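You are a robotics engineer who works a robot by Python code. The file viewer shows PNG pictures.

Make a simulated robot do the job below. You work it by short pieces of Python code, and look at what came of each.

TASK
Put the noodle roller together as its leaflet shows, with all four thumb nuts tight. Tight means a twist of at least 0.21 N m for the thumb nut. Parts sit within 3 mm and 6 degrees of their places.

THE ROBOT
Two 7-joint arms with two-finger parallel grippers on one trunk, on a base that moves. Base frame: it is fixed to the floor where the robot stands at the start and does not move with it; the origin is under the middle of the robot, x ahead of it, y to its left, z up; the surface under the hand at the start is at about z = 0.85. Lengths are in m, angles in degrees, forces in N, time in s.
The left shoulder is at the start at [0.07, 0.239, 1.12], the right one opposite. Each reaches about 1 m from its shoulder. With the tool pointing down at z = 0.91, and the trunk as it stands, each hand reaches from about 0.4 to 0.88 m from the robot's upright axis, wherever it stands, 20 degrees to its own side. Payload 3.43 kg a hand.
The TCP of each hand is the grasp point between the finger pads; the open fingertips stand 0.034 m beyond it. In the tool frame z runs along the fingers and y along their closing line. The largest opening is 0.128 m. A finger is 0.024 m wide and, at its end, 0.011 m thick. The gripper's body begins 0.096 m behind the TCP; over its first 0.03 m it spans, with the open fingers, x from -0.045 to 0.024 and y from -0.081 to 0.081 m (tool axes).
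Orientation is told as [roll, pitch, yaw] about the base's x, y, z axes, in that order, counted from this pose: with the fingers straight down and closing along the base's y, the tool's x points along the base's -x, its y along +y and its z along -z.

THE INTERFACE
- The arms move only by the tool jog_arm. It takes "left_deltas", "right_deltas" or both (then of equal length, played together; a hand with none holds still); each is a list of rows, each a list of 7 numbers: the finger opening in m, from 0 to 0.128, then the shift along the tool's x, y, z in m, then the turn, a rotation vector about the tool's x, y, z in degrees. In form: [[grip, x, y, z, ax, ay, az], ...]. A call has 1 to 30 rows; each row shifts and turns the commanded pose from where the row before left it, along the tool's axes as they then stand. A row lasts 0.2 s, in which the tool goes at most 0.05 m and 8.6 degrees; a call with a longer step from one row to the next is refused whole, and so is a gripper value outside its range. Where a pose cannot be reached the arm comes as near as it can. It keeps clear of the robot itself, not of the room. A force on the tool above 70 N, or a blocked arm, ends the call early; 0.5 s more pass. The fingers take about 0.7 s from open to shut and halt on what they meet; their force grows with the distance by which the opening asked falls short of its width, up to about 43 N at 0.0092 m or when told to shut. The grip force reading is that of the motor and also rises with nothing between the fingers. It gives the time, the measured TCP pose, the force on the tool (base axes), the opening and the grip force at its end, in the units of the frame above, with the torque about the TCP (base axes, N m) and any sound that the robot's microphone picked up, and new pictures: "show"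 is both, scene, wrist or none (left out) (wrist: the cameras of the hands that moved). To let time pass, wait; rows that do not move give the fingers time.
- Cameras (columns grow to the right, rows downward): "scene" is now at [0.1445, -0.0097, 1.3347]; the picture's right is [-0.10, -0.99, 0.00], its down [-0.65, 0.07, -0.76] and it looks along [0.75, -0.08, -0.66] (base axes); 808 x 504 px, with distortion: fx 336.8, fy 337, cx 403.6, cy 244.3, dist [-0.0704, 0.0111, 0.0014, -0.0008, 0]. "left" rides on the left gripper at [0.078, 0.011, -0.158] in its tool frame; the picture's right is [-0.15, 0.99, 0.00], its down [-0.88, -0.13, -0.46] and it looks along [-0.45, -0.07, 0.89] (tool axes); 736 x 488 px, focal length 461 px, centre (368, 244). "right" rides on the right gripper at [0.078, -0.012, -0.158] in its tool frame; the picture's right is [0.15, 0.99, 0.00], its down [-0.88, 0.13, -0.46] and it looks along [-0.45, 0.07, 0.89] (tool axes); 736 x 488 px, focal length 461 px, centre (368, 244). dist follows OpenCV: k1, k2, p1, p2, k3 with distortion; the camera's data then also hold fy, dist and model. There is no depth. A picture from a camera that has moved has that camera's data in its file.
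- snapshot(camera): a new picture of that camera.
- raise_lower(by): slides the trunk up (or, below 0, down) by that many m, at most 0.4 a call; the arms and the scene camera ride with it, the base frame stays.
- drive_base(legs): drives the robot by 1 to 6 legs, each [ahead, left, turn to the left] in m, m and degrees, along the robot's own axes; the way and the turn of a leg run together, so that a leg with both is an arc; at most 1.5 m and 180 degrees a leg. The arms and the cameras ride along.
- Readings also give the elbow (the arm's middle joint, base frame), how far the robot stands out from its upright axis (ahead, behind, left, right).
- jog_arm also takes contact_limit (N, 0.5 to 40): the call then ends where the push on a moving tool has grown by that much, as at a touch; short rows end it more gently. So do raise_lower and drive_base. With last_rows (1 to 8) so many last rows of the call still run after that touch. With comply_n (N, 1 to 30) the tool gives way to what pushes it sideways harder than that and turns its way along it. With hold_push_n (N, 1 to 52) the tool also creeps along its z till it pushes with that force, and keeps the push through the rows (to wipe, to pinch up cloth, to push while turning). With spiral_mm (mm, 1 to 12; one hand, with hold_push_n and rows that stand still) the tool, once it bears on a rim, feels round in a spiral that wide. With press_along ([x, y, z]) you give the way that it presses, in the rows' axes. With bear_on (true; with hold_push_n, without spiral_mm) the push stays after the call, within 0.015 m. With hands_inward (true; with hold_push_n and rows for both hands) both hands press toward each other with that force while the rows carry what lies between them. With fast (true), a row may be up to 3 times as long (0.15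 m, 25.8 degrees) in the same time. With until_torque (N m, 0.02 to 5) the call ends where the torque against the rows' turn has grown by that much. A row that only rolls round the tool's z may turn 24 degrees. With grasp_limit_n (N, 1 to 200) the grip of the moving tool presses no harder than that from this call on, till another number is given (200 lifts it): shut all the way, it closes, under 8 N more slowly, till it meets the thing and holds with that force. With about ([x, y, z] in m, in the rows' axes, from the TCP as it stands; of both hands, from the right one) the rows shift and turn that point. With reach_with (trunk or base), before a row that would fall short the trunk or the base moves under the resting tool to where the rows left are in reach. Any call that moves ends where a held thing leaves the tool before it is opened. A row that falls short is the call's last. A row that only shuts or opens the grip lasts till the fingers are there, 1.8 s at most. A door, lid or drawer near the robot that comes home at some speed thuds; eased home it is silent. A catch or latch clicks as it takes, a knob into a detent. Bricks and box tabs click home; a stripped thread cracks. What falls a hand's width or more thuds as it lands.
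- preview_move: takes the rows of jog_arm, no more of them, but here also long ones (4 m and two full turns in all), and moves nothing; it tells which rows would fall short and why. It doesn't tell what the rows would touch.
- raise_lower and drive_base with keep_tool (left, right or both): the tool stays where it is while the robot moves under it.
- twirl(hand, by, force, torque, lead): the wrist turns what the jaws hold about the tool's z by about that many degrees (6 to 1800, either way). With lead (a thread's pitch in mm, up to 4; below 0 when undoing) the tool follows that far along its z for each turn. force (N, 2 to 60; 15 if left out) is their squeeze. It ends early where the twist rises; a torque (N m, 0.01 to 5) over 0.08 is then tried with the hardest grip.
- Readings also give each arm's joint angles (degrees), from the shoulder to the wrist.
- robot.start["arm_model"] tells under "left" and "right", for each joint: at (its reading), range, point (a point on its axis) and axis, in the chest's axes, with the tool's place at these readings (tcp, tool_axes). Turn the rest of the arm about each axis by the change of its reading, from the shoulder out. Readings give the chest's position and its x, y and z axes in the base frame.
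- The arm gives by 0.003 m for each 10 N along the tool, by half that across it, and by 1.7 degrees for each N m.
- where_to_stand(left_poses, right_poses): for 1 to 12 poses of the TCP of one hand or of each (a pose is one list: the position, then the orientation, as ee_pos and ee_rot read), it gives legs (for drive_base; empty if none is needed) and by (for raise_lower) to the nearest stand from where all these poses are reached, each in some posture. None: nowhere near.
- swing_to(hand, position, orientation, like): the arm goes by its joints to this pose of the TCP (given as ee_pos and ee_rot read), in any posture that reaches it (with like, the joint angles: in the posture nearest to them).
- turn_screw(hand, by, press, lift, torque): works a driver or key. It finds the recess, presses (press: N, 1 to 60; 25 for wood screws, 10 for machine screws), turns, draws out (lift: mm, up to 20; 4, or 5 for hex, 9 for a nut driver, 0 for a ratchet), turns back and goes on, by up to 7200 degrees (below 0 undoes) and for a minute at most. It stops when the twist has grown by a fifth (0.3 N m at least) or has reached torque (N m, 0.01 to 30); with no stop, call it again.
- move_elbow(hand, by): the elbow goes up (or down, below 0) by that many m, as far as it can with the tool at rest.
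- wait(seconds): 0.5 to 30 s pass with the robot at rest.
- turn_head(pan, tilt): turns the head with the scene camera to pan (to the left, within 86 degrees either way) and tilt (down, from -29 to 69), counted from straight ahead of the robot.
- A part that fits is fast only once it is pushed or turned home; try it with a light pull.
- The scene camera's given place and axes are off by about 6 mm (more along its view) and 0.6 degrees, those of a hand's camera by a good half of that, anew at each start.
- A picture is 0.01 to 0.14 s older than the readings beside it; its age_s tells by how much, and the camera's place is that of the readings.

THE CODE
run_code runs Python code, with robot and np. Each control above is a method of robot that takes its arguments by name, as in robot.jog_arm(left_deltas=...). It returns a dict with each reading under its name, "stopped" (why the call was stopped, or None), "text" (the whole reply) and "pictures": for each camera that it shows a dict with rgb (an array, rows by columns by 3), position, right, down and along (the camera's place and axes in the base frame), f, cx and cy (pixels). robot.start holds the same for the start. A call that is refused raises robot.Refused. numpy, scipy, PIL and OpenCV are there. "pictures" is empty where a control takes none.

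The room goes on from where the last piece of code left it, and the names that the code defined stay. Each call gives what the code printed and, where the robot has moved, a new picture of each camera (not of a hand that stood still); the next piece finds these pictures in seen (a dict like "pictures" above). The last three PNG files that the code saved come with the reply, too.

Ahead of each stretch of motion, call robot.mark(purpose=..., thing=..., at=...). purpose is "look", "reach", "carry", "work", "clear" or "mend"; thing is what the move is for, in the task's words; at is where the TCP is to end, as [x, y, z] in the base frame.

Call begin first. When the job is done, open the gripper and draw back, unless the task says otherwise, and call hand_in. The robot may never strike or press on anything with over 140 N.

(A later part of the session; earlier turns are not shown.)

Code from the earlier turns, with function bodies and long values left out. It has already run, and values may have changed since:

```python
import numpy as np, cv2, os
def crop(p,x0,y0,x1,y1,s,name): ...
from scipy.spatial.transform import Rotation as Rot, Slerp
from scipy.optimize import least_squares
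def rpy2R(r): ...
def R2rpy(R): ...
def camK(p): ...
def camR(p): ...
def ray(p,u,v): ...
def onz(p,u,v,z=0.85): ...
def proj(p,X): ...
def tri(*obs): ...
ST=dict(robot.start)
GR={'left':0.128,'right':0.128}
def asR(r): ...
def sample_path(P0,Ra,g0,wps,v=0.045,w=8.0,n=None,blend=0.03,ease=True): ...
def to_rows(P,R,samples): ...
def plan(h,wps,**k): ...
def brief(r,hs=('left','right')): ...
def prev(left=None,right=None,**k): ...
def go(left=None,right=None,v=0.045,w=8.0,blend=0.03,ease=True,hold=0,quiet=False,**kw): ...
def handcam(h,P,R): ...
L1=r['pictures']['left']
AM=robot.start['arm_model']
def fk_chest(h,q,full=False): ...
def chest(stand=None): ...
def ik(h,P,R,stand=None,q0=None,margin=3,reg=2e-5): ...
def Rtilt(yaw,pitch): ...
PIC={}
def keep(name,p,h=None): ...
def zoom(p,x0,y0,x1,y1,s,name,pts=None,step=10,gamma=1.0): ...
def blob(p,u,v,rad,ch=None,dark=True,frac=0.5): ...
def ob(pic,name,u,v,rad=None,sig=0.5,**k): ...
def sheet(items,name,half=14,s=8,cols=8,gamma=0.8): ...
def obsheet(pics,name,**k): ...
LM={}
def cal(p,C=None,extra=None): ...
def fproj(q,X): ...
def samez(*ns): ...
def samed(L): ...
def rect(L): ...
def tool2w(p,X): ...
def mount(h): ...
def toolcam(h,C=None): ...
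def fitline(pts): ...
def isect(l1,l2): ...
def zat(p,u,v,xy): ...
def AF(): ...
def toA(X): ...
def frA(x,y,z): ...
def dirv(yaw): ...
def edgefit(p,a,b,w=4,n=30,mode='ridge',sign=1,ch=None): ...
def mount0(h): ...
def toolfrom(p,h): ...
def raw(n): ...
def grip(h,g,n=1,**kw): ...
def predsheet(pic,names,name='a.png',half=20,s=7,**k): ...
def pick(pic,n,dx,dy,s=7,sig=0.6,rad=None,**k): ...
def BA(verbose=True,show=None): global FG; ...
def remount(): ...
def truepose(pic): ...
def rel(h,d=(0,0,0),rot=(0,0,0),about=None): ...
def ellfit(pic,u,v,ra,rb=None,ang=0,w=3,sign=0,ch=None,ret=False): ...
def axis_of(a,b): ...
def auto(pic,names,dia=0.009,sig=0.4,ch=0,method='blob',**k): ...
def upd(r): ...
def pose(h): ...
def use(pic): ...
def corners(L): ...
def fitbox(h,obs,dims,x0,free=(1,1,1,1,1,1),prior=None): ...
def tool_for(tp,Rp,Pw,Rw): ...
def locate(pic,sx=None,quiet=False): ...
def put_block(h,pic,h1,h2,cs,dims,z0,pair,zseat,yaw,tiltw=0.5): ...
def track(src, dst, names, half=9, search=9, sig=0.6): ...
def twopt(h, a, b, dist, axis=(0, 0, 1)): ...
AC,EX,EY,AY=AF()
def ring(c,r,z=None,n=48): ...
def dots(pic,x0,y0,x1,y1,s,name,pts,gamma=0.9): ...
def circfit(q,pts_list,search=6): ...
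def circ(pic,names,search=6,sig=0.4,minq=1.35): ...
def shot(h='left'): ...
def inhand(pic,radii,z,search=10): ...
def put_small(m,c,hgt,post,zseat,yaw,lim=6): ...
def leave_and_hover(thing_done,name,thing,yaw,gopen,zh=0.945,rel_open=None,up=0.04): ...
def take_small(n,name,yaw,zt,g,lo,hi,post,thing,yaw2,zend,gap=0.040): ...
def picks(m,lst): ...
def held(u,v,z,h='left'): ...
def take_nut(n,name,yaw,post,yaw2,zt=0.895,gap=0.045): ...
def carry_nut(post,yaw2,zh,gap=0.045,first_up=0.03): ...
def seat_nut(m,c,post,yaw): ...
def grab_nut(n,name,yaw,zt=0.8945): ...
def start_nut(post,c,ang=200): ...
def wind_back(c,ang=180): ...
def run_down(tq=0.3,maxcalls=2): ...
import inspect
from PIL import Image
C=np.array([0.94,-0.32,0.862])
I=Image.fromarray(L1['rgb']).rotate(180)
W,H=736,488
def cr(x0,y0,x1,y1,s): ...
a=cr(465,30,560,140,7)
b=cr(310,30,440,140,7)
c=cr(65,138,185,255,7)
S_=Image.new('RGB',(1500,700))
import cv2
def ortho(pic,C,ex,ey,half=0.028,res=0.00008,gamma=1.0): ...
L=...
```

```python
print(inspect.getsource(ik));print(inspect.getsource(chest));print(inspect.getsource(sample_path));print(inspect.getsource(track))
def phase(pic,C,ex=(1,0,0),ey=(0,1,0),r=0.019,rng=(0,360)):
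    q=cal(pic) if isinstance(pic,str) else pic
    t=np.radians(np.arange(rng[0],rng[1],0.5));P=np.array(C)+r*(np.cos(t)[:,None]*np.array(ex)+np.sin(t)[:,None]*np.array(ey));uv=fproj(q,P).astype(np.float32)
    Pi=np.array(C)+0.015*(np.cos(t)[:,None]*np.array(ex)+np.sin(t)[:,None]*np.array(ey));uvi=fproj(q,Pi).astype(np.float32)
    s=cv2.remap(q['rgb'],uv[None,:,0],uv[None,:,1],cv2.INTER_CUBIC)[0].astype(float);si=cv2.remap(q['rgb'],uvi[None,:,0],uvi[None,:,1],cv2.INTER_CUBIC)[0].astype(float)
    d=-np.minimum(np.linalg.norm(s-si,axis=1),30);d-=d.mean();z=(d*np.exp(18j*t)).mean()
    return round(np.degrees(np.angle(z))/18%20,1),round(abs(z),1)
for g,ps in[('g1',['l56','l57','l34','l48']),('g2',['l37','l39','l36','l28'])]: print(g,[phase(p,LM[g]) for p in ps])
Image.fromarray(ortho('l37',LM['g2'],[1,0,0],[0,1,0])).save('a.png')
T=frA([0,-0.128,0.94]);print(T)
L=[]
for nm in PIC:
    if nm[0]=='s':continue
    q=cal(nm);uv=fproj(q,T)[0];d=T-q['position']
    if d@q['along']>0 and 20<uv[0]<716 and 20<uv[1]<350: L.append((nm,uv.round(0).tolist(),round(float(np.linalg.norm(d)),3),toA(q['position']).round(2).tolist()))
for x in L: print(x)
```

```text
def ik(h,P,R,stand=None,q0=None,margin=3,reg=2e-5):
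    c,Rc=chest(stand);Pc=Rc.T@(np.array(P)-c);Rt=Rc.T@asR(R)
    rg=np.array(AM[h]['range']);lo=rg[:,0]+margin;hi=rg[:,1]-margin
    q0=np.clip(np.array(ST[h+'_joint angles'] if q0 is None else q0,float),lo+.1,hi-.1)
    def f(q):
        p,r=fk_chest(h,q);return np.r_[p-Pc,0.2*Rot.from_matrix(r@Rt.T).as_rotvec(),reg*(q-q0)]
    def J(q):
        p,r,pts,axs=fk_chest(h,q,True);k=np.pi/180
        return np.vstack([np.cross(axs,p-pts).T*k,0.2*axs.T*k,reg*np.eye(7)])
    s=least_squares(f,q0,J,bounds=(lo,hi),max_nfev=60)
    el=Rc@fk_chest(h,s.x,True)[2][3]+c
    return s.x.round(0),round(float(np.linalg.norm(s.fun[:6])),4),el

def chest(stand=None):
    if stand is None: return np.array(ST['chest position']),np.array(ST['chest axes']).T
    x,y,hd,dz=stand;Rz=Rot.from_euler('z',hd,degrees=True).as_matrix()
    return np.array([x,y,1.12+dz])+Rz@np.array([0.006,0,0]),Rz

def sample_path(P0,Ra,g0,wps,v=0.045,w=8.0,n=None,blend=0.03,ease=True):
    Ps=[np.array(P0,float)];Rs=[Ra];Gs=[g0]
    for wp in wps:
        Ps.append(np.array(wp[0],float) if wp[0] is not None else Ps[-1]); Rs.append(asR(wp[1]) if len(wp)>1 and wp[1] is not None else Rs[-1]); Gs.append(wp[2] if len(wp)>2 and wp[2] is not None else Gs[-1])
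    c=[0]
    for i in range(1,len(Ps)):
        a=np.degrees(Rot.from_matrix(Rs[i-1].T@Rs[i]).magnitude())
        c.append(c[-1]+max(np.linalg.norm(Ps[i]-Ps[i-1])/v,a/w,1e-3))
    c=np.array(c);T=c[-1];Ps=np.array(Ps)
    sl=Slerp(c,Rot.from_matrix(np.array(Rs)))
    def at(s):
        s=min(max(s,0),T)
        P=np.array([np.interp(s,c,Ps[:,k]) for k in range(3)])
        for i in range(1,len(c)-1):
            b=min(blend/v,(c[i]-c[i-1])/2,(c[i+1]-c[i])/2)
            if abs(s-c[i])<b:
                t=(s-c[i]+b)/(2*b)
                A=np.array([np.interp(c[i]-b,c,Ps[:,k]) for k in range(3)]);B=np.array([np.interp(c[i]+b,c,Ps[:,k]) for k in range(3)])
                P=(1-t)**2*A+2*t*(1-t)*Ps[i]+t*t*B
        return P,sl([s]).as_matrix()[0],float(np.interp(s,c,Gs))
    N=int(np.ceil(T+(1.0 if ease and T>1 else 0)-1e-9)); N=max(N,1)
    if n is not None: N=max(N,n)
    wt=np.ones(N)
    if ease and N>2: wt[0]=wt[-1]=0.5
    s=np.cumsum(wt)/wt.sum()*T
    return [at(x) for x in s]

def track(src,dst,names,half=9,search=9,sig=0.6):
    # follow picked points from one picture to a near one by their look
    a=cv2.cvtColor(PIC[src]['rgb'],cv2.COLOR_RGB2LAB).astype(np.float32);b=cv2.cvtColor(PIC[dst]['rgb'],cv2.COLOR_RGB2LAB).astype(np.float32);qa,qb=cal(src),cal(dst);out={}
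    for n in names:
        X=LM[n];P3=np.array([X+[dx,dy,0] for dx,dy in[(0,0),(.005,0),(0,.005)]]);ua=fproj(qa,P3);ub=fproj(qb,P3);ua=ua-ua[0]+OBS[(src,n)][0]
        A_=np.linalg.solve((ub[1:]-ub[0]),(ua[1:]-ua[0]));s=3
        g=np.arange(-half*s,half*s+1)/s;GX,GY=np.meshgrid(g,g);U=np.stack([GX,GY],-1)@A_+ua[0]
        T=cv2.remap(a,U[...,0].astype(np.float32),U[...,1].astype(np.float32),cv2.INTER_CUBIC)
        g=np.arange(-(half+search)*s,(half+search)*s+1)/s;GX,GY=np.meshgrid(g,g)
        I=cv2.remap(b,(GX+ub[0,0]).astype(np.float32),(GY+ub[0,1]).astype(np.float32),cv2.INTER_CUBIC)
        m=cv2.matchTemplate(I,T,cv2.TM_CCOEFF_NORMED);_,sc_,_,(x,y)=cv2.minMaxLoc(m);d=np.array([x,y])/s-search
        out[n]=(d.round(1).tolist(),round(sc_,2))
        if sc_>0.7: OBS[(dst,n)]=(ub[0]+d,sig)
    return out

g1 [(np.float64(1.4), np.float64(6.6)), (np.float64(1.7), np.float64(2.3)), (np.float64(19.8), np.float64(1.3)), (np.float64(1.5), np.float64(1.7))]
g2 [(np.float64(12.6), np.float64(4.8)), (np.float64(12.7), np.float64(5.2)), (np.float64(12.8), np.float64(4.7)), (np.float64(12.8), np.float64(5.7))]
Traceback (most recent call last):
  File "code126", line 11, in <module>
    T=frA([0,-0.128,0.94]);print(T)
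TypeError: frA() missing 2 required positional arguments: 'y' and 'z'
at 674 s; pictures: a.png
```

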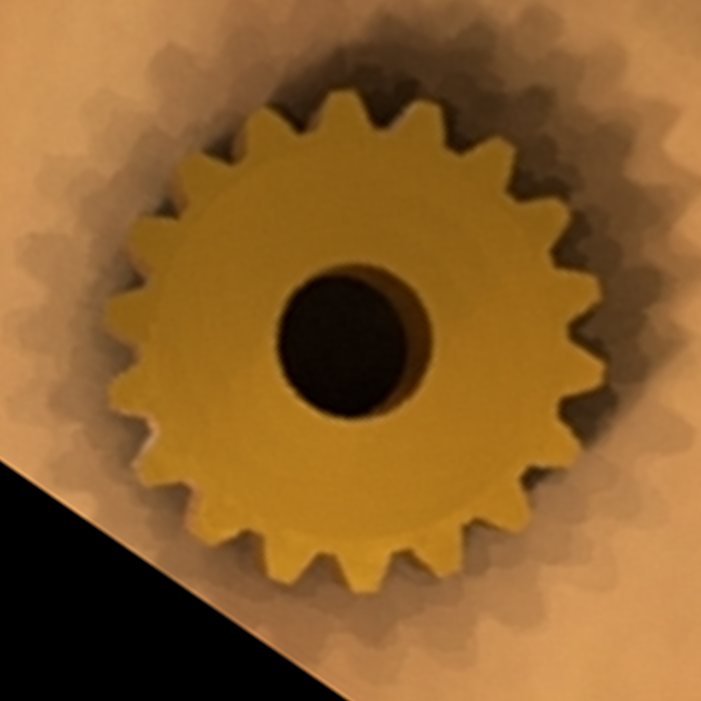

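```python
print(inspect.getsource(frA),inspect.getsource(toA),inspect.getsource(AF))
T=frA(0,-0.128,0.94);print(T)
L=[]
for nm in PIC:
    if nm[0]=='s':continue
    q=cal(nm);uv=fproj(q,T)[0];d=T-q['position']
    if d@q['along']>0 and 20<uv[0]<716 and 20<uv[1]<350: L.append((nm,uv.round(0).tolist(),round(float(np.linalg.norm(d)),3),np.round(toA(q['position']),2).tolist()))
for x in L: print(x)
print({h:np.array(AM[h]['range']).round(0).tolist() for h in AM if h in('left','right')})
```

```text
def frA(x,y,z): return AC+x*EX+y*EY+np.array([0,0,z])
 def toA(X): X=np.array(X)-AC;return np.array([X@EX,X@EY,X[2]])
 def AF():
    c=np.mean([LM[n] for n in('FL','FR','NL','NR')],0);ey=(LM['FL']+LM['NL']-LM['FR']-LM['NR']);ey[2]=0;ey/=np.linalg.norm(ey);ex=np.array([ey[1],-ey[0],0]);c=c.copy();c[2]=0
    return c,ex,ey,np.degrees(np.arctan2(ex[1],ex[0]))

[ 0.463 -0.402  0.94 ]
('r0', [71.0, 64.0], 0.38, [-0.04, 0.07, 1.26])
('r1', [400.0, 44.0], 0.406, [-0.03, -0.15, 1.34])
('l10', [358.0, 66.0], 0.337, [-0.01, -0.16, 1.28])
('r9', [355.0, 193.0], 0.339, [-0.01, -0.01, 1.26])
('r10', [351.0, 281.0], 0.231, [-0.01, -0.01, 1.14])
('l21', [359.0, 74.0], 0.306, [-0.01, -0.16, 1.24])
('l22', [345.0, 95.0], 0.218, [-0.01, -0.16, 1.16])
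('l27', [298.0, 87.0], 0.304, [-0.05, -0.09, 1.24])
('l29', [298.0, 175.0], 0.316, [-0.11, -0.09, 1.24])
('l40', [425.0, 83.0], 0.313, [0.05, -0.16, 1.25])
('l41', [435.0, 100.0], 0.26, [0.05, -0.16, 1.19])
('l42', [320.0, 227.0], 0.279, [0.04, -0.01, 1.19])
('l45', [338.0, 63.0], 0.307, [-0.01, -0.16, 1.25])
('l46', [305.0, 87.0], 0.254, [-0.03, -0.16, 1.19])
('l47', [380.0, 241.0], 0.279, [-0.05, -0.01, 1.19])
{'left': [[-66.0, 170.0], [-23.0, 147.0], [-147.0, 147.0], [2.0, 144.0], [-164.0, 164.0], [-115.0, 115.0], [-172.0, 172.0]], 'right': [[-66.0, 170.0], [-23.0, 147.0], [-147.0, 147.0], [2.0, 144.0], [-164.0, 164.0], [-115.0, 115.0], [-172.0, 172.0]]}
at 674 s; pictures: none, as the robot has not moved
```

```python
def tile(lst,name,cols=3):
    w=max(i.shape[1] for i in lst);h=max(i.shape[0] for i in lst);rows=-(-len(lst)//cols)
    S_=Image.new('RGB',(w*cols,h*rows))
    for i,x in enumerate(lst): S_.paste(Image.fromarray(x),((i%cols)*w,(i//cols)*h))
    S_.save(name)
tile([ortho(p,frA(0,-0.115,z),EX,EY,half=0.03,res=0.00012,gamma=0.85) for p,z in[('l10',0.924),('l22',0.924),('l22',0.9617),('l41',0.924),('l41',0.9617),('l46',0.9617)]],'a.png')
```

```text
at 674 s; pictures: a.png
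```

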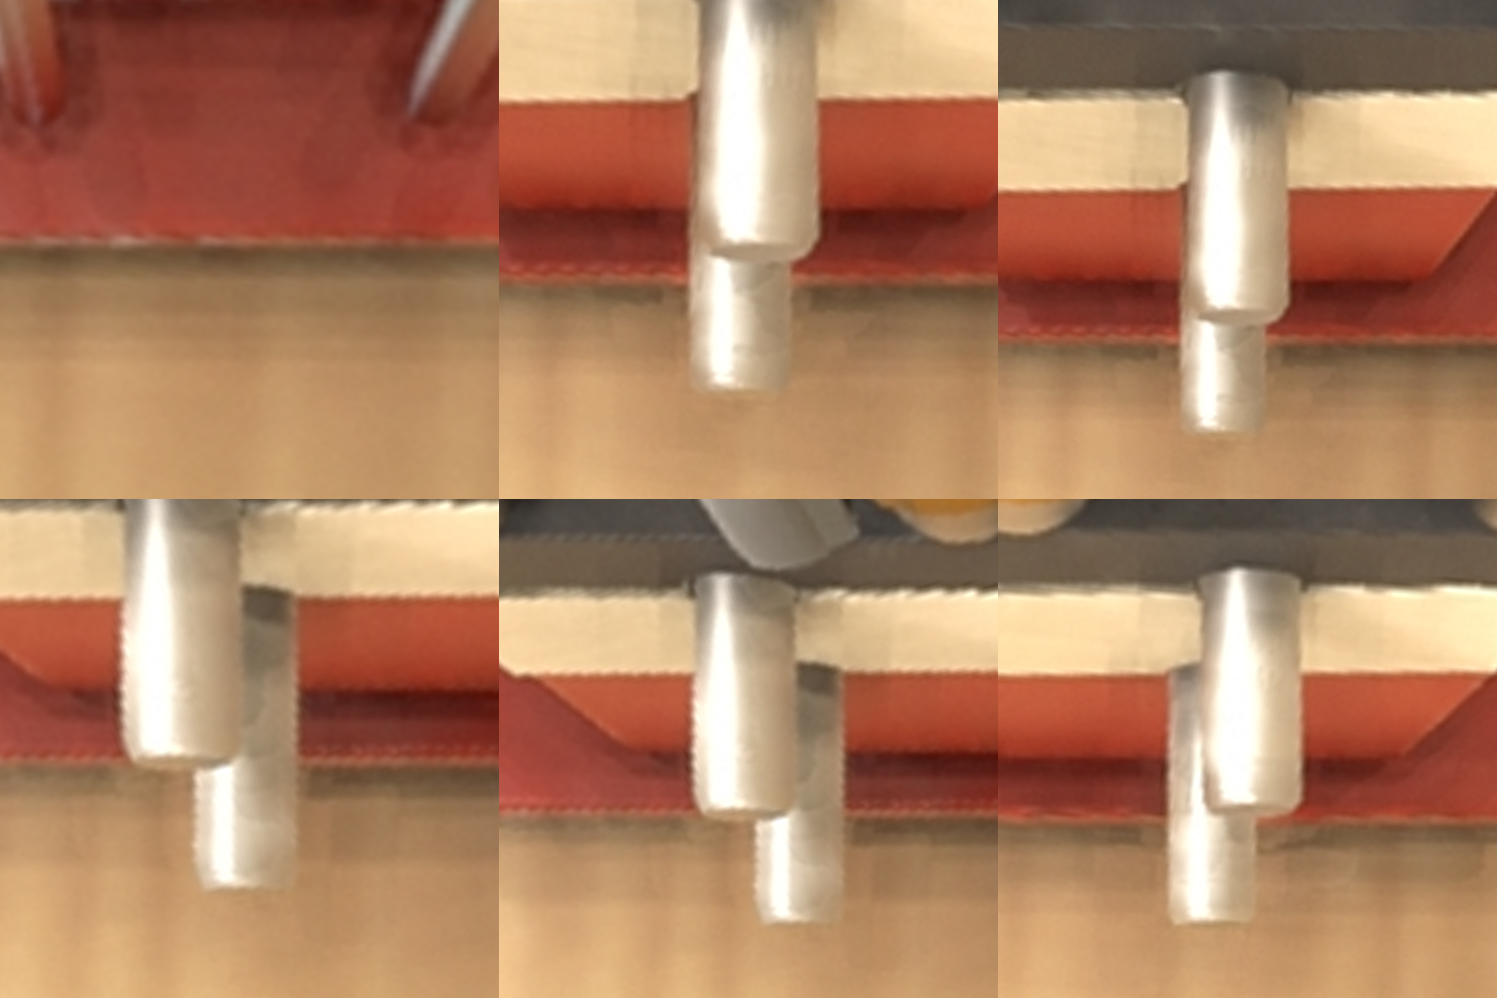

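```python
def flatgrasp(C,yaw,th,board=0.857,clear=0.0015,du=-0.002):
    t=np.radians(th);a=np.array([np.sin(t),0,np.cos(t)]);u=np.array([np.cos(t),0,-np.sin(t)]);c=np.array([.012,0,.034])
    top=(c@a+clear-(C[2]-board))*a+(c@u+du)*u      # centre of the top face in the tool
    R=rpy2R([0,-th,yaw]);return C-R@top,R,top,a
def inspose(top,th,yA,z,roll=0,xA=0):
    R=Rot.from_rotvec(np.radians(roll)*EY).as_matrix()@rpy2R([0,90-th,AY-90]);return frA(xA,yA,z)-R@top,R
th=30
for stand in [None,(0.076,-0.146,5,0.08),(0.076,-0.146,15,0.08),(0.076,-0.146,15,0.0),(0.1,-0.1,10,0.08)]:
    print('stand',stand)
    q=np.array(ST['right_joint angles'])
    for g,yaw in[('g2',32.7),('g1',41.5),('cap',40)]:
        P,R,top,a=flatgrasp(LM[g],yaw,th);s=ik('right',P,R,stand,q);print(g,s[0],s[1],s[2].round(2))
    P,R,top,a=flatgrasp(LM['g2'],30,th)
    for yA,z in[(-0.17,0.924),(-0.11,0.924),(-0.11,0.9617)]:
        P,R=inspose(top,th,yA,z);s=ik('right',P,R,stand,q);print(yA,z,P.round(3),s[0],s[1],s[2].round(2))
print(R@a,EY)
```

```text
stand None
g2 [  87.  -12. -103.   65. -107.   54. -137.] 0.0 [ 0.53 -0.35  1.17]
g1 [  78.  -20.  -90.   53. -115.   51. -154.] 0.0411 [ 0.51 -0.29  1.11]
cap [  87.  -19. -103.   63. -106.   53. -140.] 0.0 [ 0.52 -0.3   1.17]
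-0.17 0.924 [ 0.47  -0.469  0.933] [ 74.  70. -93. 110. -38.  61. -92.] 0.0 [ 0.2  -0.81  1.15]
-0.11 0.924 [ 0.464 -0.409  0.933] [ 72.  67. -92. 117. -43.  53. -84.] 0.0 [ 0.22 -0.8   1.13]
-0.11 0.9617 [ 0.464 -0.409  0.97 ] [ 77.  68. -92. 119. -41.  55. -80.] 0.0 [ 0.22 -0.81  1.15]
stand (0.076, -0.146, 5, 0.08)
g2 [  88.    9. -104.   83. -116.   57. -123.] 0.0 [ 0.6  -0.38  1.18]
g1 [  86.   -8. -102.   57. -104.   52. -144.] 0.0 [ 0.58 -0.25  1.17]
cap [  88.    2. -104.   81. -115.   56. -125.] 0.0 [ 0.59 -0.32  1.18]
-0.17 0.924 [ 0.47  -0.469  0.933] [  89.   93. -115.  117.  -34.   58.  -99.] 0.0 [ 0.21 -0.8   1.19]
-0.11 0.924 [ 0.464 -0.409  0.933] [  85.   89. -112.  124.  -37.   48.  -94.] 0.0 [ 0.24 -0.8   1.19]
-0.11 0.9617 [ 0.464 -0.409  0.97 ] [  90.   91. -111.  126.  -38.   51.  -87.] 0.0 [ 0.23 -0.8   1.19]
stand (0.076, -0.146, 15, 0.08)
g2 [  88.   23. -104.   93. -120.   60. -116.] 0.0 [ 0.63 -0.39  1.18]
g1 [  87.    7. -103.   71. -110.   54. -133.] 0.0 [ 0.63 -0.27  1.18]
cap [  88.   15. -104.   91. -119.   59. -118.] 0.0 [ 0.63 -0.33  1.18]
-0.17 0.924 [ 0.47  -0.469  0.933] [ 108.  113. -127.  119.  -44.   67.  -92.] 0.0 [ 0.18 -0.78  1.14]
-0.11 0.924 [ 0.464 -0.409  0.933] [ 105.  109. -128.  127.  -45.   55.  -89.] 0.0 [ 0.21 -0.79  1.15]
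-0.11 0.9617 [ 0.464 -0.409  0.97 ] [ 105.  110. -121.  130.  -44.   59.  -83.] 0.0 [ 0.2  -0.79  1.15]
stand (0.076, -0.146, 15, 0.0)
g2 [  94.   24. -100.   95. -113.   65. -119.] 0.0 [ 0.63 -0.39  1.15]
g1 [  93.    8.  -99.   73. -105.   60. -135.] 0.0 [ 0.63 -0.28  1.14]
cap [  94.   16. -100.   93. -112.   64. -121.] 0.0 [ 0.63 -0.33  1.15]
-0.17 0.924 [ 0.47  -0.469  0.933] [ 108.  115. -113.  123.  -41.   74.  -81.] 0.0 [ 0.17 -0.78  1.06]
-0.11 0.924 [ 0.464 -0.409  0.933] [ 106.  111. -114.  131.  -43.   63.  -76.] 0.0 [ 0.2  -0.79  1.07]
-0.11 0.9617 [ 0.464 -0.409  0.97 ] [ 108.  112. -108.  132.  -41.   66.  -71.] 0.0 [ 0.2  -0.79  1.07]
stand (0.1, -0.1, 10, 0.08)
g2 [  88.   23. -103.   98. -121.   60. -116.] 0.0 [ 0.64 -0.39  1.18]
g1 [  88.    8. -103.   78. -112.   55. -131.] 0.0 [ 0.64 -0.27  1.18]
cap [  88.   15. -103.   97. -121.   60. -117.] 0.0 [ 0.64 -0.33  1.18]
-0.17 0.924 [ 0.47  -0.469  0.933] [ 106.  109. -126.  115.  -41.   71.  -98.] 0.0 [ 0.18 -0.75  1.15]
-0.11 0.924 [ 0.464 -0.409  0.933] [ 102.  106. -126.  124.  -42.   60.  -94.] 0.0 [ 0.2  -0.75  1.16]
-0.11 0.9617 [ 0.464 -0.409  0.97 ] [ 104.  108. -120.  126.  -42.   64.  -88.] 0.0 [ 0.19 -0.75  1.16]
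[-0.1088  0.9941 -0.    ] [-0.1088  0.9941  0.    ]
at 674 s; pictures: none, as the robot has not moved
```

```python
for stand in [(0.076,-0.146,8,0.08),(0.076,-0.146,12,0.08),(0.076,-0.146,15,0.08)]:
    print('stand',stand)
    for pt,yw in[(60,AY+90),(50,AY+90),(60,AY+70),(45,AY+70)]:
        R=rpy2R([0,pt,yw]);P=frA(0,0.0957,0.94)-R@[0.012,0,0.034]
        s=ik('left',P,R,stand);print(pt,round(yw),P.round(3),s[0],s[1],s[2].round(2))
zoom('l2',95,120,230,215,9,'a.png',gamma=0.8);zoom('l3',0,75,200,250,6,'b.png',gamma=0.8);zoom('l4',0,100,220,330,5,'c.png',gamma=0.8)
```

```text
stand (0.076, -0.146, 8, 0.08)
60 96 [ 0.435 -0.144  0.947] [  31.   30.  -49.  140. -114.   66.  -10.] 0.0 [0.3  0.32 0.88]
50 96 [ 0.435 -0.146  0.953] [  41.   27.  -54.  141. -114.   76.   -0.] 0.0027 [0.36 0.31 0.92]
60 76 [ 0.447 -0.145  0.947] [ 42.  30. -55. 127. -88.  66. -35.] 0.0 [0.35 0.33 0.93]
45 76 [ 0.446 -0.148  0.956] [ 52.  26. -60. 130. -95.  76. -20.] 0.0 [0.41 0.31 0.97]
stand (0.076, -0.146, 12, 0.08)
60 96 [ 0.435 -0.144  0.947] [  34.   27.  -52.  138. -112.   66.  -12.] 0.0 [0.29 0.32 0.89]
50 96 [ 0.435 -0.146  0.953] [  42.   23.  -56.  139. -114.   77.   -2.] 0.0 [0.35 0.31 0.92]
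60 76 [ 0.447 -0.145  0.947] [ 43.  26. -57. 124. -87.  68. -36.] 0.0 [0.34 0.32 0.93]
45 76 [ 0.446 -0.148  0.956] [ 54.  22. -62. 127. -94.  77. -22.] 0.0 [0.4  0.3  0.97]
stand (0.076, -0.146, 15, 0.08)
60 96 [ 0.435 -0.144  0.947] [  36.   24.  -55.  136. -111.   66.  -13.] 0.0 [0.28 0.32 0.89]
50 96 [ 0.435 -0.146  0.953] [  44.   21.  -58.  137. -113.   76.   -3.] 0.0 [0.34 0.3  0.92]
60 76 [ 0.447 -0.145  0.947] [ 44.  23. -58. 122. -86.  69. -38.] 0.0 [0.33 0.32 0.92]
45 76 [ 0.446 -0.148  0.956] [ 54.  19. -63. 125. -93.  77. -24.] 0.0 [0.39 0.3  0.97]
at 674 s; pictures: a.png, b.png, c.png
```

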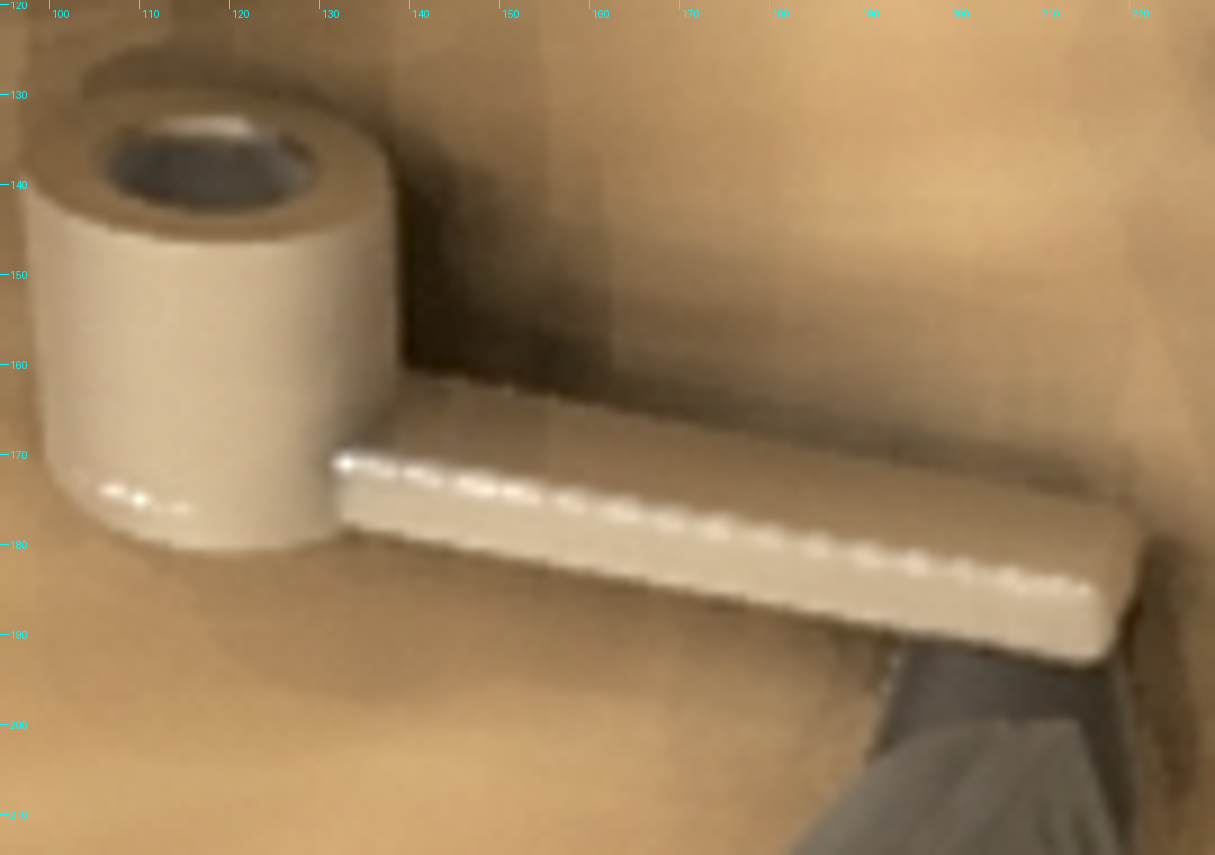

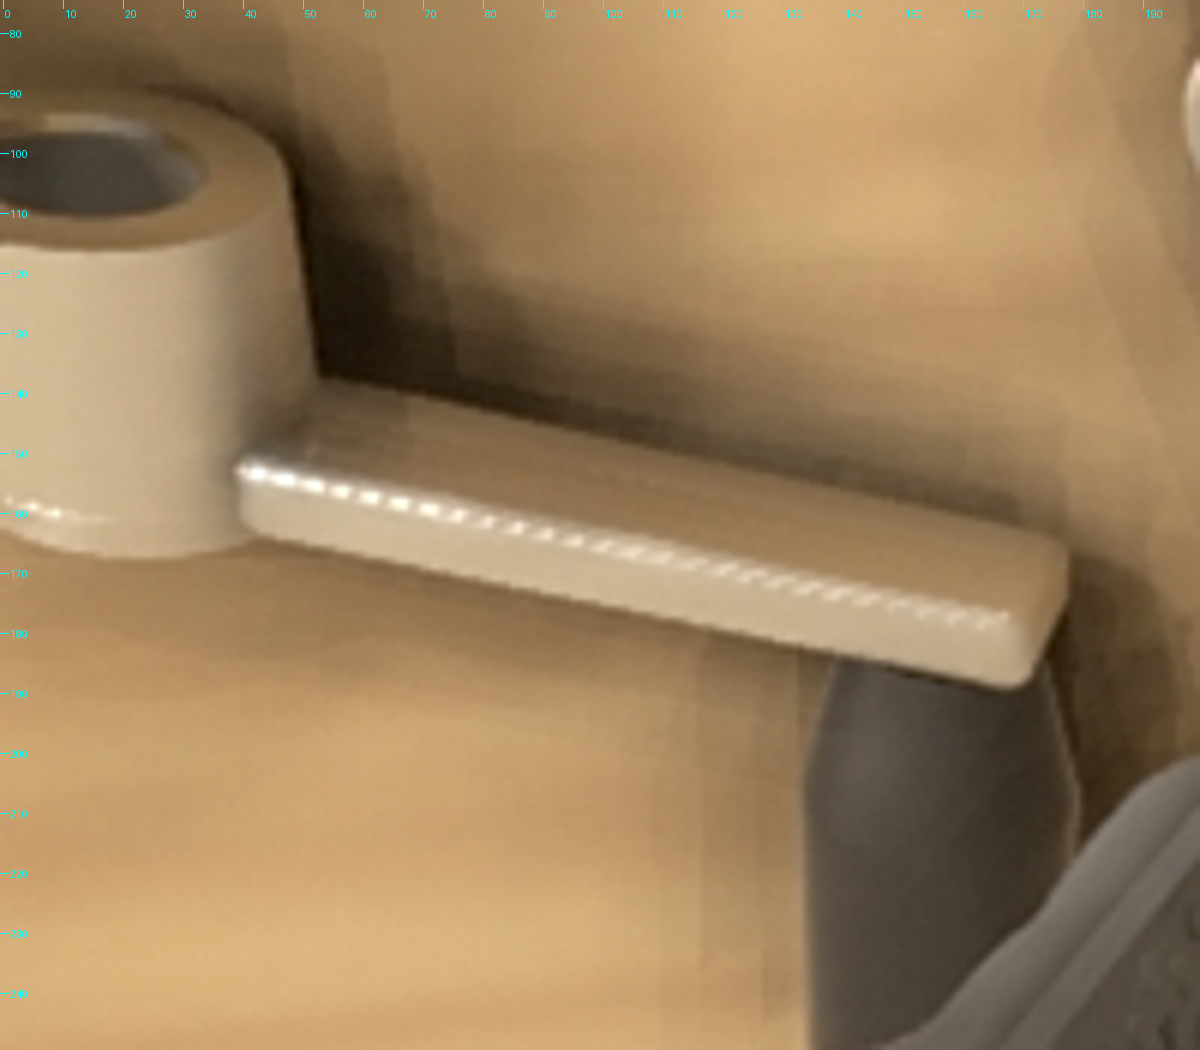

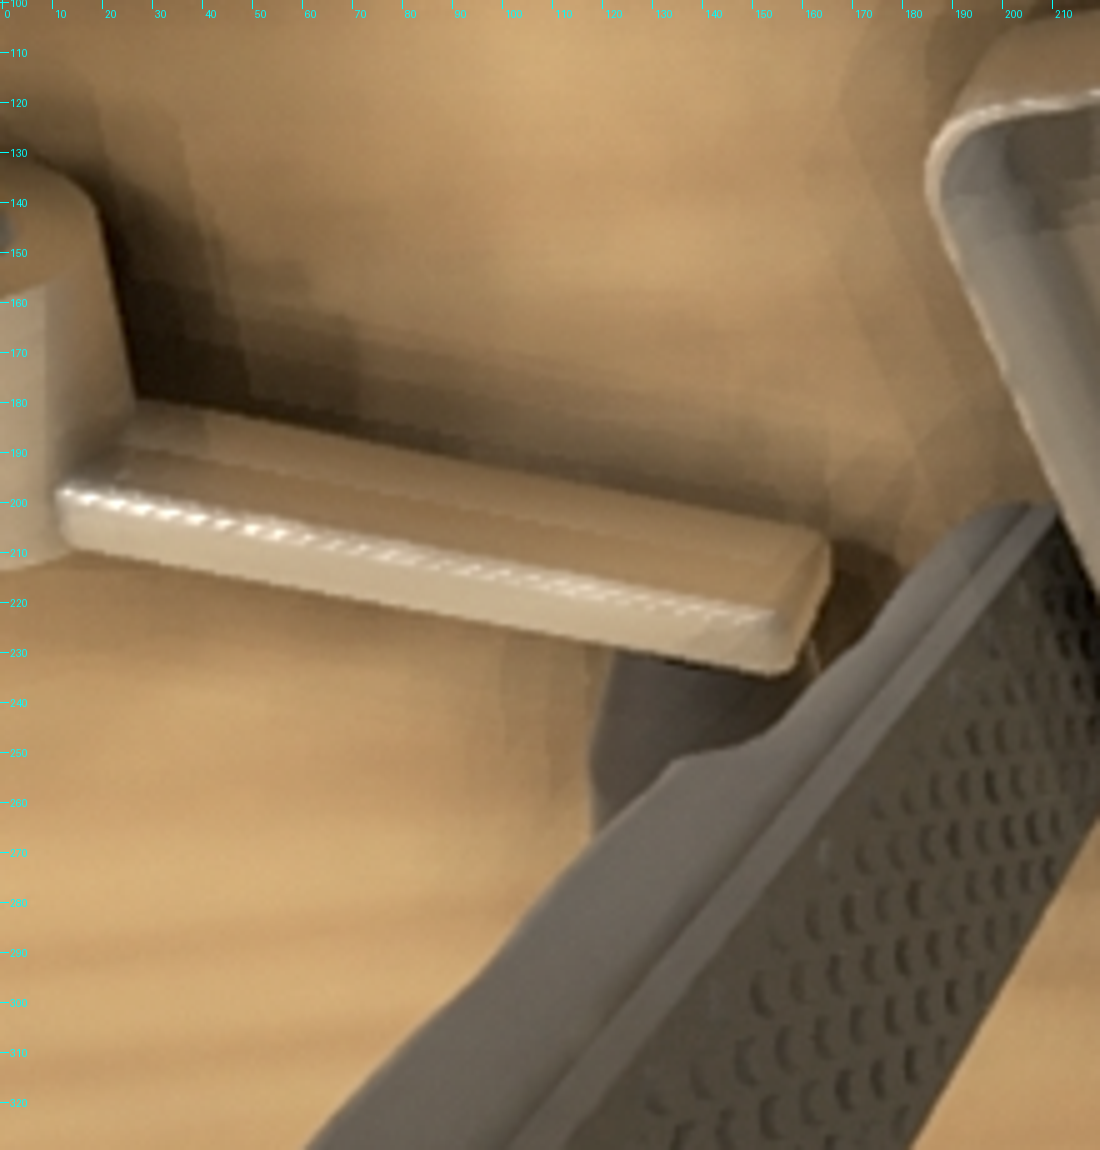

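```python
def ikel(h,P,R,ez,stand=None,q0=None):
    c,Rc=chest(stand);Pc=Rc.T@(np.array(P)-c);Rt=Rc.T@asR(R)
    rg=np.array(AM[h]['range']);lo=rg[:,0]+3;hi=rg[:,1]-3
    q0=np.clip(np.array(ST[h+'_joint angles'] if q0 is None else q0,float),lo+.1,hi-.1)
    def f(q):
        p,r,pts,axs=fk_chest(h,q,True);return np.r_[p-Pc,0.2*Rot.from_matrix(r@Rt.T).as_rotvec(),0.02*((Rc@pts[3]+c)[2]-ez)]
    s=least_squares(f,q0,bounds=(lo,hi),max_nfev=100)
    return s.x.round(0),round(float(np.linalg.norm(s.fun[:6])),4),(Rc@fk_chest(h,s.x,True)[2][3]+c).round(2)
stand=(0.076,-0.146,12,0.08)
for pt,yw in[(45,AY+90),(35,AY+90),(45,AY+70)]:
    R=rpy2R([0,pt,yw]);P=frA(0,0.0957,0.94)-R@[0.012,0,0.034]
    for ez in(1.0,1.1,1.2): print(pt,round(yw),ez,*ikel('left',P,R,ez,stand))
print(ik('left',*pose('left')),ST['left_elbow'])
# crank points
for nm,pts in dict(end_top_back=[('l2',216,193),('l3',169,188),('l4',156,233)],end_top_front=[('l2',216,185.5),('l3',167.5,178),('l4',154,223.5)],root_top_front=[('l2',132,170.5),('l3',39.5,152),('l4',12,197.5)],root_top_back=[('l2',132.5,177.5),('l3',40.5,163),('l4',13,209)],bore=[('l2',117.5,137.7),('l3',13.5,102)]).items():
    print(nm,tri(*[(cal(p),u,v) for p,u,v in pts]),onz(cal(pts[0][0]),*pts[0][1:],0.861 if nm=='bore' else 0.867))
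```

```text
45 96 1.0 [  58.   26.  -71.  139. -114.   68.    8.] 0.0 [0.4  0.33 1.  ]
45 96 1.1 [  75.   29.  -90.  139. -116.   52.   17.] 0.0 [0.43 0.36 1.1 ]
45 96 1.2 [  91.   27. -108.  139. -124.   36.   30.] 0.0 [0.45 0.35 1.2 ]
35 96 1.0 [  59.   19.  -67.  137. -111.   84.   12.] 0.0 [0.43 0.28 1.  ]
35 96 1.1 [  75.   22.  -84.  137. -110.   67.   19.] 0.0 [0.45 0.32 1.1 ]
35 96 1.2 [  90.   22. -100.  137. -112.   50.   26.] 0.0 [0.47 0.32 1.2 ]
45 76 1.0 [ 58.  24. -67. 127. -93.  71. -22.] 0.0 [0.41 0.32 1.  ]
45 76 1.1 [ 75.  27. -87. 127. -88.  52. -22.] 0.0 [0.43 0.35 1.1 ]
45 76 1.2 [  91.   26. -105.  127.  -81.   35.  -24.] 0.0 [0.45 0.34 1.2 ]
(array([ 84.,  12., -69., 136., -79., 107., -26.]), 0.0, array([0.6173, 0.0587, 1.1632])) [0.6199, 0.0566, 1.1661]
end_top_back (array([ 0.954 , -0.2865,  0.8659]), [0.0006, 0.0004, 0.0002]) [ 0.9538 -0.2856  0.867 ]
end_top_front (array([ 0.9465, -0.2837,  0.8693]), [0.0007, 0.0005, 0.0003]) [ 0.9482 -0.284   0.867 ]
root_top_front (array([ 0.9315, -0.334 ,  0.8679]), [0.0002, 0.0003, 0.0002]) [ 0.9321 -0.3343  0.867 ]
root_top_back (array([ 0.9353, -0.3342,  0.8703]), [0.0002, 0.0003, 0.0002]) [ 0.9371 -0.3359  0.867 ]
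bore (array([ 0.9103, -0.3358,  0.8647]), [0.0, 0.0]) [ 0.9118 -0.3379  0.861 ]
at 674 s; pictures: none, as the robot has not moved
```

```python
P,R=pose('left')
robot.mark(purpose='clear',thing='thumb nut',at=list(P+[0,0,0.035]))
r=go(left=[(P+[0,0,0.035],R)],v=0.03)
TH=30
Pg,Rg,top,ag=flatgrasp(LM['g2'],32.7,TH)
robot.mark(purpose='reach',thing='gear',at=list(Pg))
r=upd(robot.drive_base(legs=[[0,0,22]]));brief(r);print(r['robot x, y, heading'],r['left_elbow'],r['right_elbow'])
```

```text
t 675.4 stopped: None
  left [0.4126, -0.1928, 1.0686] [0.7, 0.6, 19.1] F [-0.1, -0.2, -0.2] T [-0.02, -0.02, 0.01] open 0.0428 gf 0.0 q [94.2, 13.2, -71.7, 134.9, -72.6, 100.3, -26.7]
   left joints allow a turn about the tool's z of : [150.0, -300.0]
t 677.1 stopped: None
  left [0.4058, -0.0659, 1.0695] [0.6, 0.7, 41.0] F [-0.5, -0.3, -0.4] T [0.0, 0.0, 0.01] open 0.0428 gf 0.1 q [94.2, 13.2, -71.7, 134.8, -72.7, 100.2, -26.7]
  right [0.6687, -0.3825, 1.108] [0.5, 0.4, -38.2] F [0.0, 0.4, 0.6] T [0.03, 0.0, -0.03] open 0.0702 gf 0.1 q [108.5, 59.5, -89.9, 111.0, -75.1, 100.9, -77.1]
[0.0746, -0.1463, 11.8] [0.499, 0.2544, 1.2366] [0.4957, -0.6667, 1.2704]
at 677 s; pictures: scene, right, left
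```

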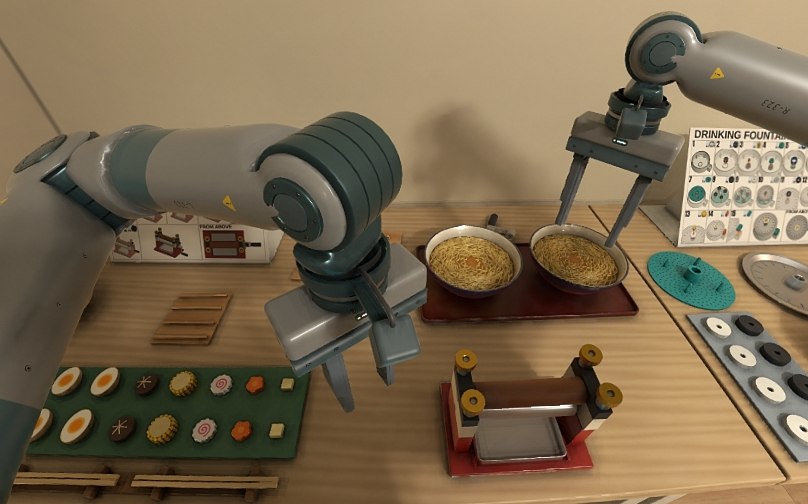

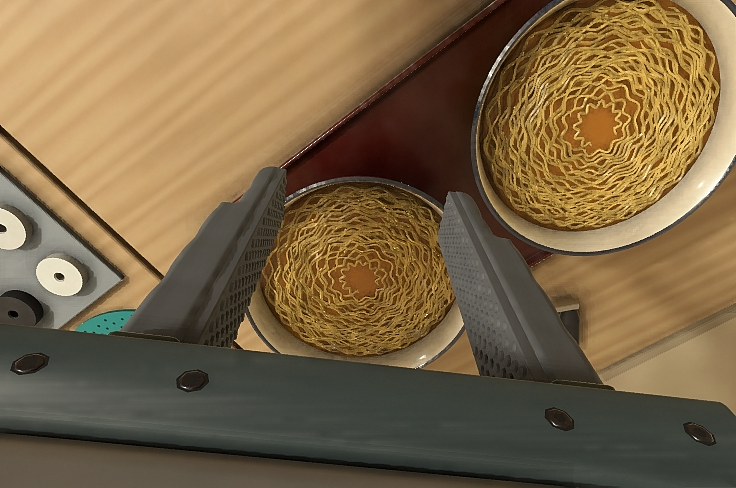

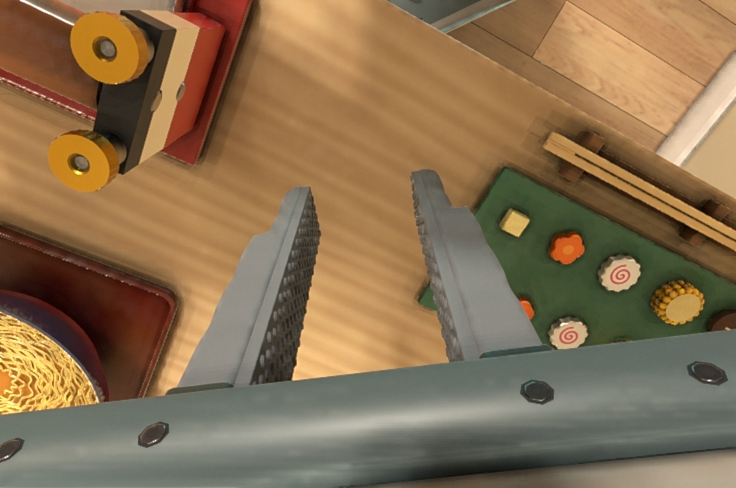

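```python
kl=shot('left');kr=shot('right');keep('s10',robot.snapshot(camera='scene')['pictures']['scene'],'scene');print(kl,kr)
predsheet(kl,['FL','NL','kFL','kNL'],'b.png',half=14,s=11,cols=4,gamma=0.9)
predsheet('s10',['FL','NL','FR','NR','kFL','kNL','kFR','kNR'],'a.png',half=14,s=11,cols=4,gamma=0.9)
RB=rpy2R([0,45,AY+90]);PB=frA(0,0.0957,0.942)-RB@[0.012,0,0.034]
Ph=Pg-Rg[:,2]*0.06
Pr,Rr=pose('right')
wr=[(np.array([0.72,-0.12,1.06]),[0,-20,15],0.056),(Ph,Rg,0.054)]
wl=[(PB+EY*0.05+[0,0,0.025],RB,0.043),(PB+EY*0.015,RB,0.043)]
prev(left=wl,right=wr)
print(len(plan('left',wl)),len(plan('right',wr)))
```

```text
l65 r66
every row is in reach
11 12
at 677 s; pictures: scene, b.png, a.png
```

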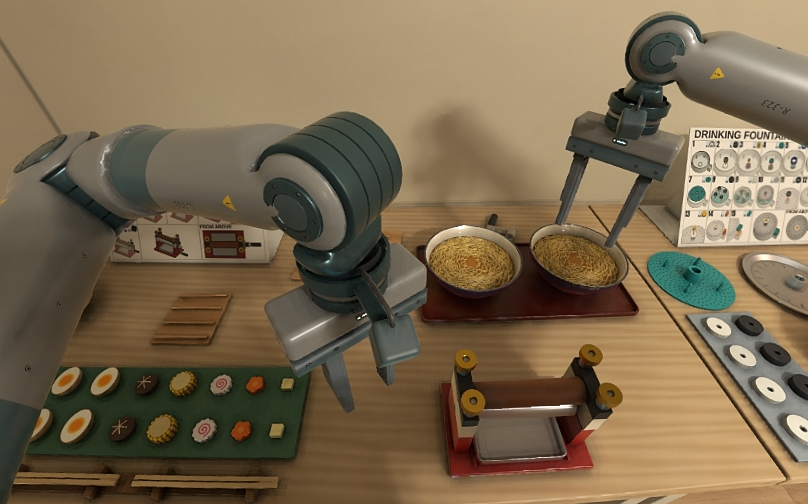

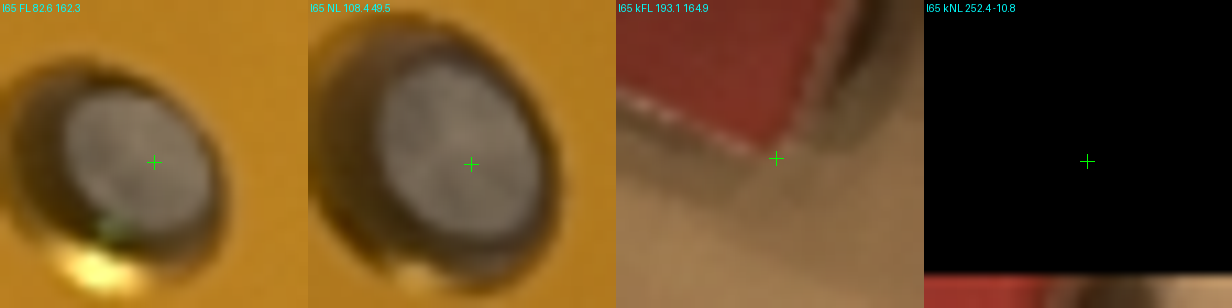

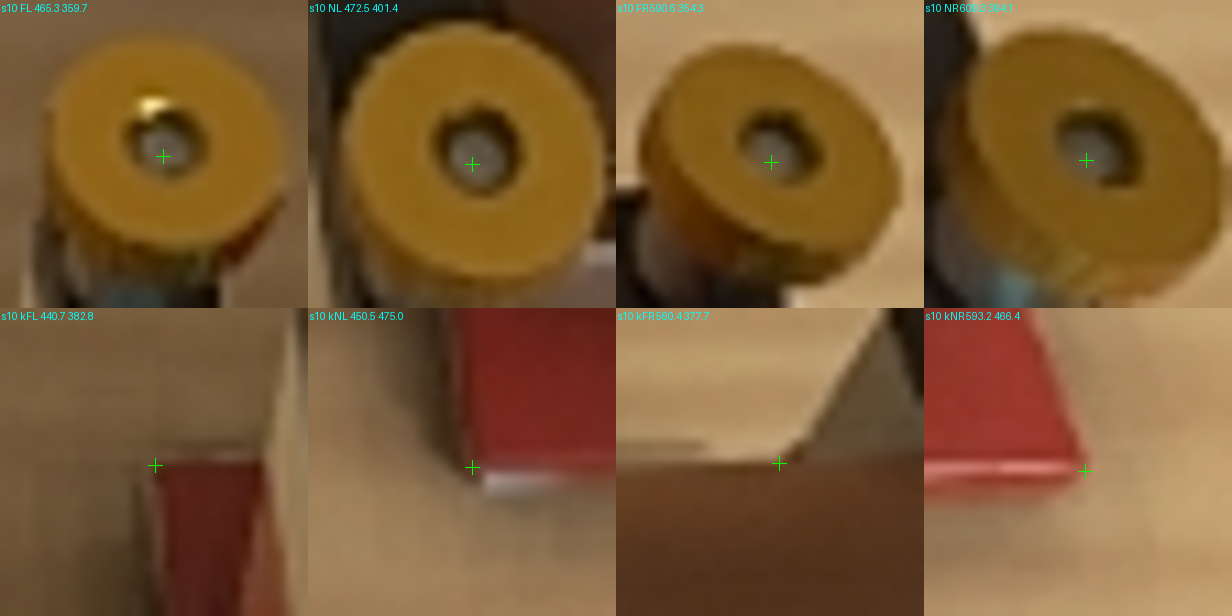

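```python
def elbows(h,wps,**k):
    P,R=pose(h);q=None;out=[]
    for p,r_,g in sample_path(P,R,GR[h],wps,**k):
        q,e,el=ik(h,p,r_,None,q);out.append((e,el))
    print(h,'end q',q,'max err',max(e for e,_ in out),'lowest elbow',min(out,key=lambda o:o[1][2])[1].round(2),'end elbow',el.round(2));return min(o[1][2] for o in out)
a_=elbows('left',wl);b_=elbows('right',wr)
if a_>1.02 and b_>1.08:
    robot.mark(purpose='reach',thing='gear',at=list(Pg))
    r=go(left=wl,right=wr);print(r['left_elbow'],r['right_elbow'])
    kl=shot('left');n=shot('right');print(kl,n)
    print(circ(n,['g1','g2','cap']))
    predsheet(n,['g2','g1','cap'],'b.png',half=50,s=4,cols=3,gamma=0.9)
```

```text
left end q [  58.   29.  -69.  141. -111.   69.    7.] max err 0.0052 lowest elbow [0.39 0.35 1.  ] end elbow [0.39 0.35 1.  ]
right end q [  91.   21.  -98.   98. -117.   67. -117.] max err 0.0 lowest elbow [ 0.62 -0.41  1.19] end elbow [ 0.62 -0.41  1.19]
at 677 s; pictures: none, as the robot has not moved
```

```python
RB=rpy2R([0,36,AY+90]);PB=frA(0,0.0957,0.943)-RB@[0.012,0,0.034]
wl=[(PB+EY*0.04+[0,0,0.03],RB,0.043),(PB+EY*0.012,RB,0.043)]
a_=elbows('left',wl);print(PB)
if a_>1.01:
    robot.mark(purpose='reach',thing='gear',at=list(Pg))
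    r=go(left=wl,right=wr);print(r['left_elbow'],r['right_elbow'])
    kl=shot('left');n=shot('right');print(kl,n)
    print(circ(n,['g1','g2','cap']))
    predsheet(n,['g2','g1','cap'],'b.png',half=50,s=4,cols=3,gamma=0.9)
```

```text
left end q [  67.   24.  -73.  140. -108.   75.   14.] max err 0.0 lowest elbow [0.44 0.32 1.04] end elbow [0.44 0.32 1.04]
[ 0.4355 -0.1502  0.9635]
t 681.0 stopped: None
  left [0.4334, -0.1372, 0.9633] [0.2, 36.2, 96.4] F [-0.4, -0.1, -0.3] T [0.0, -0.03, -0.01] open 0.0428 gf 0.1 q [68.7, 24.4, -75.3, 140.3, -108.8, 73.7, 16.5]
  right [0.7636, -0.0098, 0.9451] [-0.3, -29.9, 32.7] F [0.2, 0.0, 0.5] T [-0.04, 0.02, -0.01] open 0.0543 gf 0.2 q [90.5, 21.3, -97.1, 99.2, -117.7, 68.1, -116.3]
   left joints allow a turn about the tool's z of : [260.0, -170.0]
   right joints allow a turn about the tool's z of : [330.0, -60.0]
[0.4427, 0.324, 1.0551] [0.622, -0.4109, 1.193]
l67 r68
{'g1': ([-0.0, 2.5], 1.27), 'g2': ([1.2, 0.1], 3.14), 'cap': ([0.5, 1.2], 2.15)}
at 681 s; pictures: scene, right, left, b.png
```

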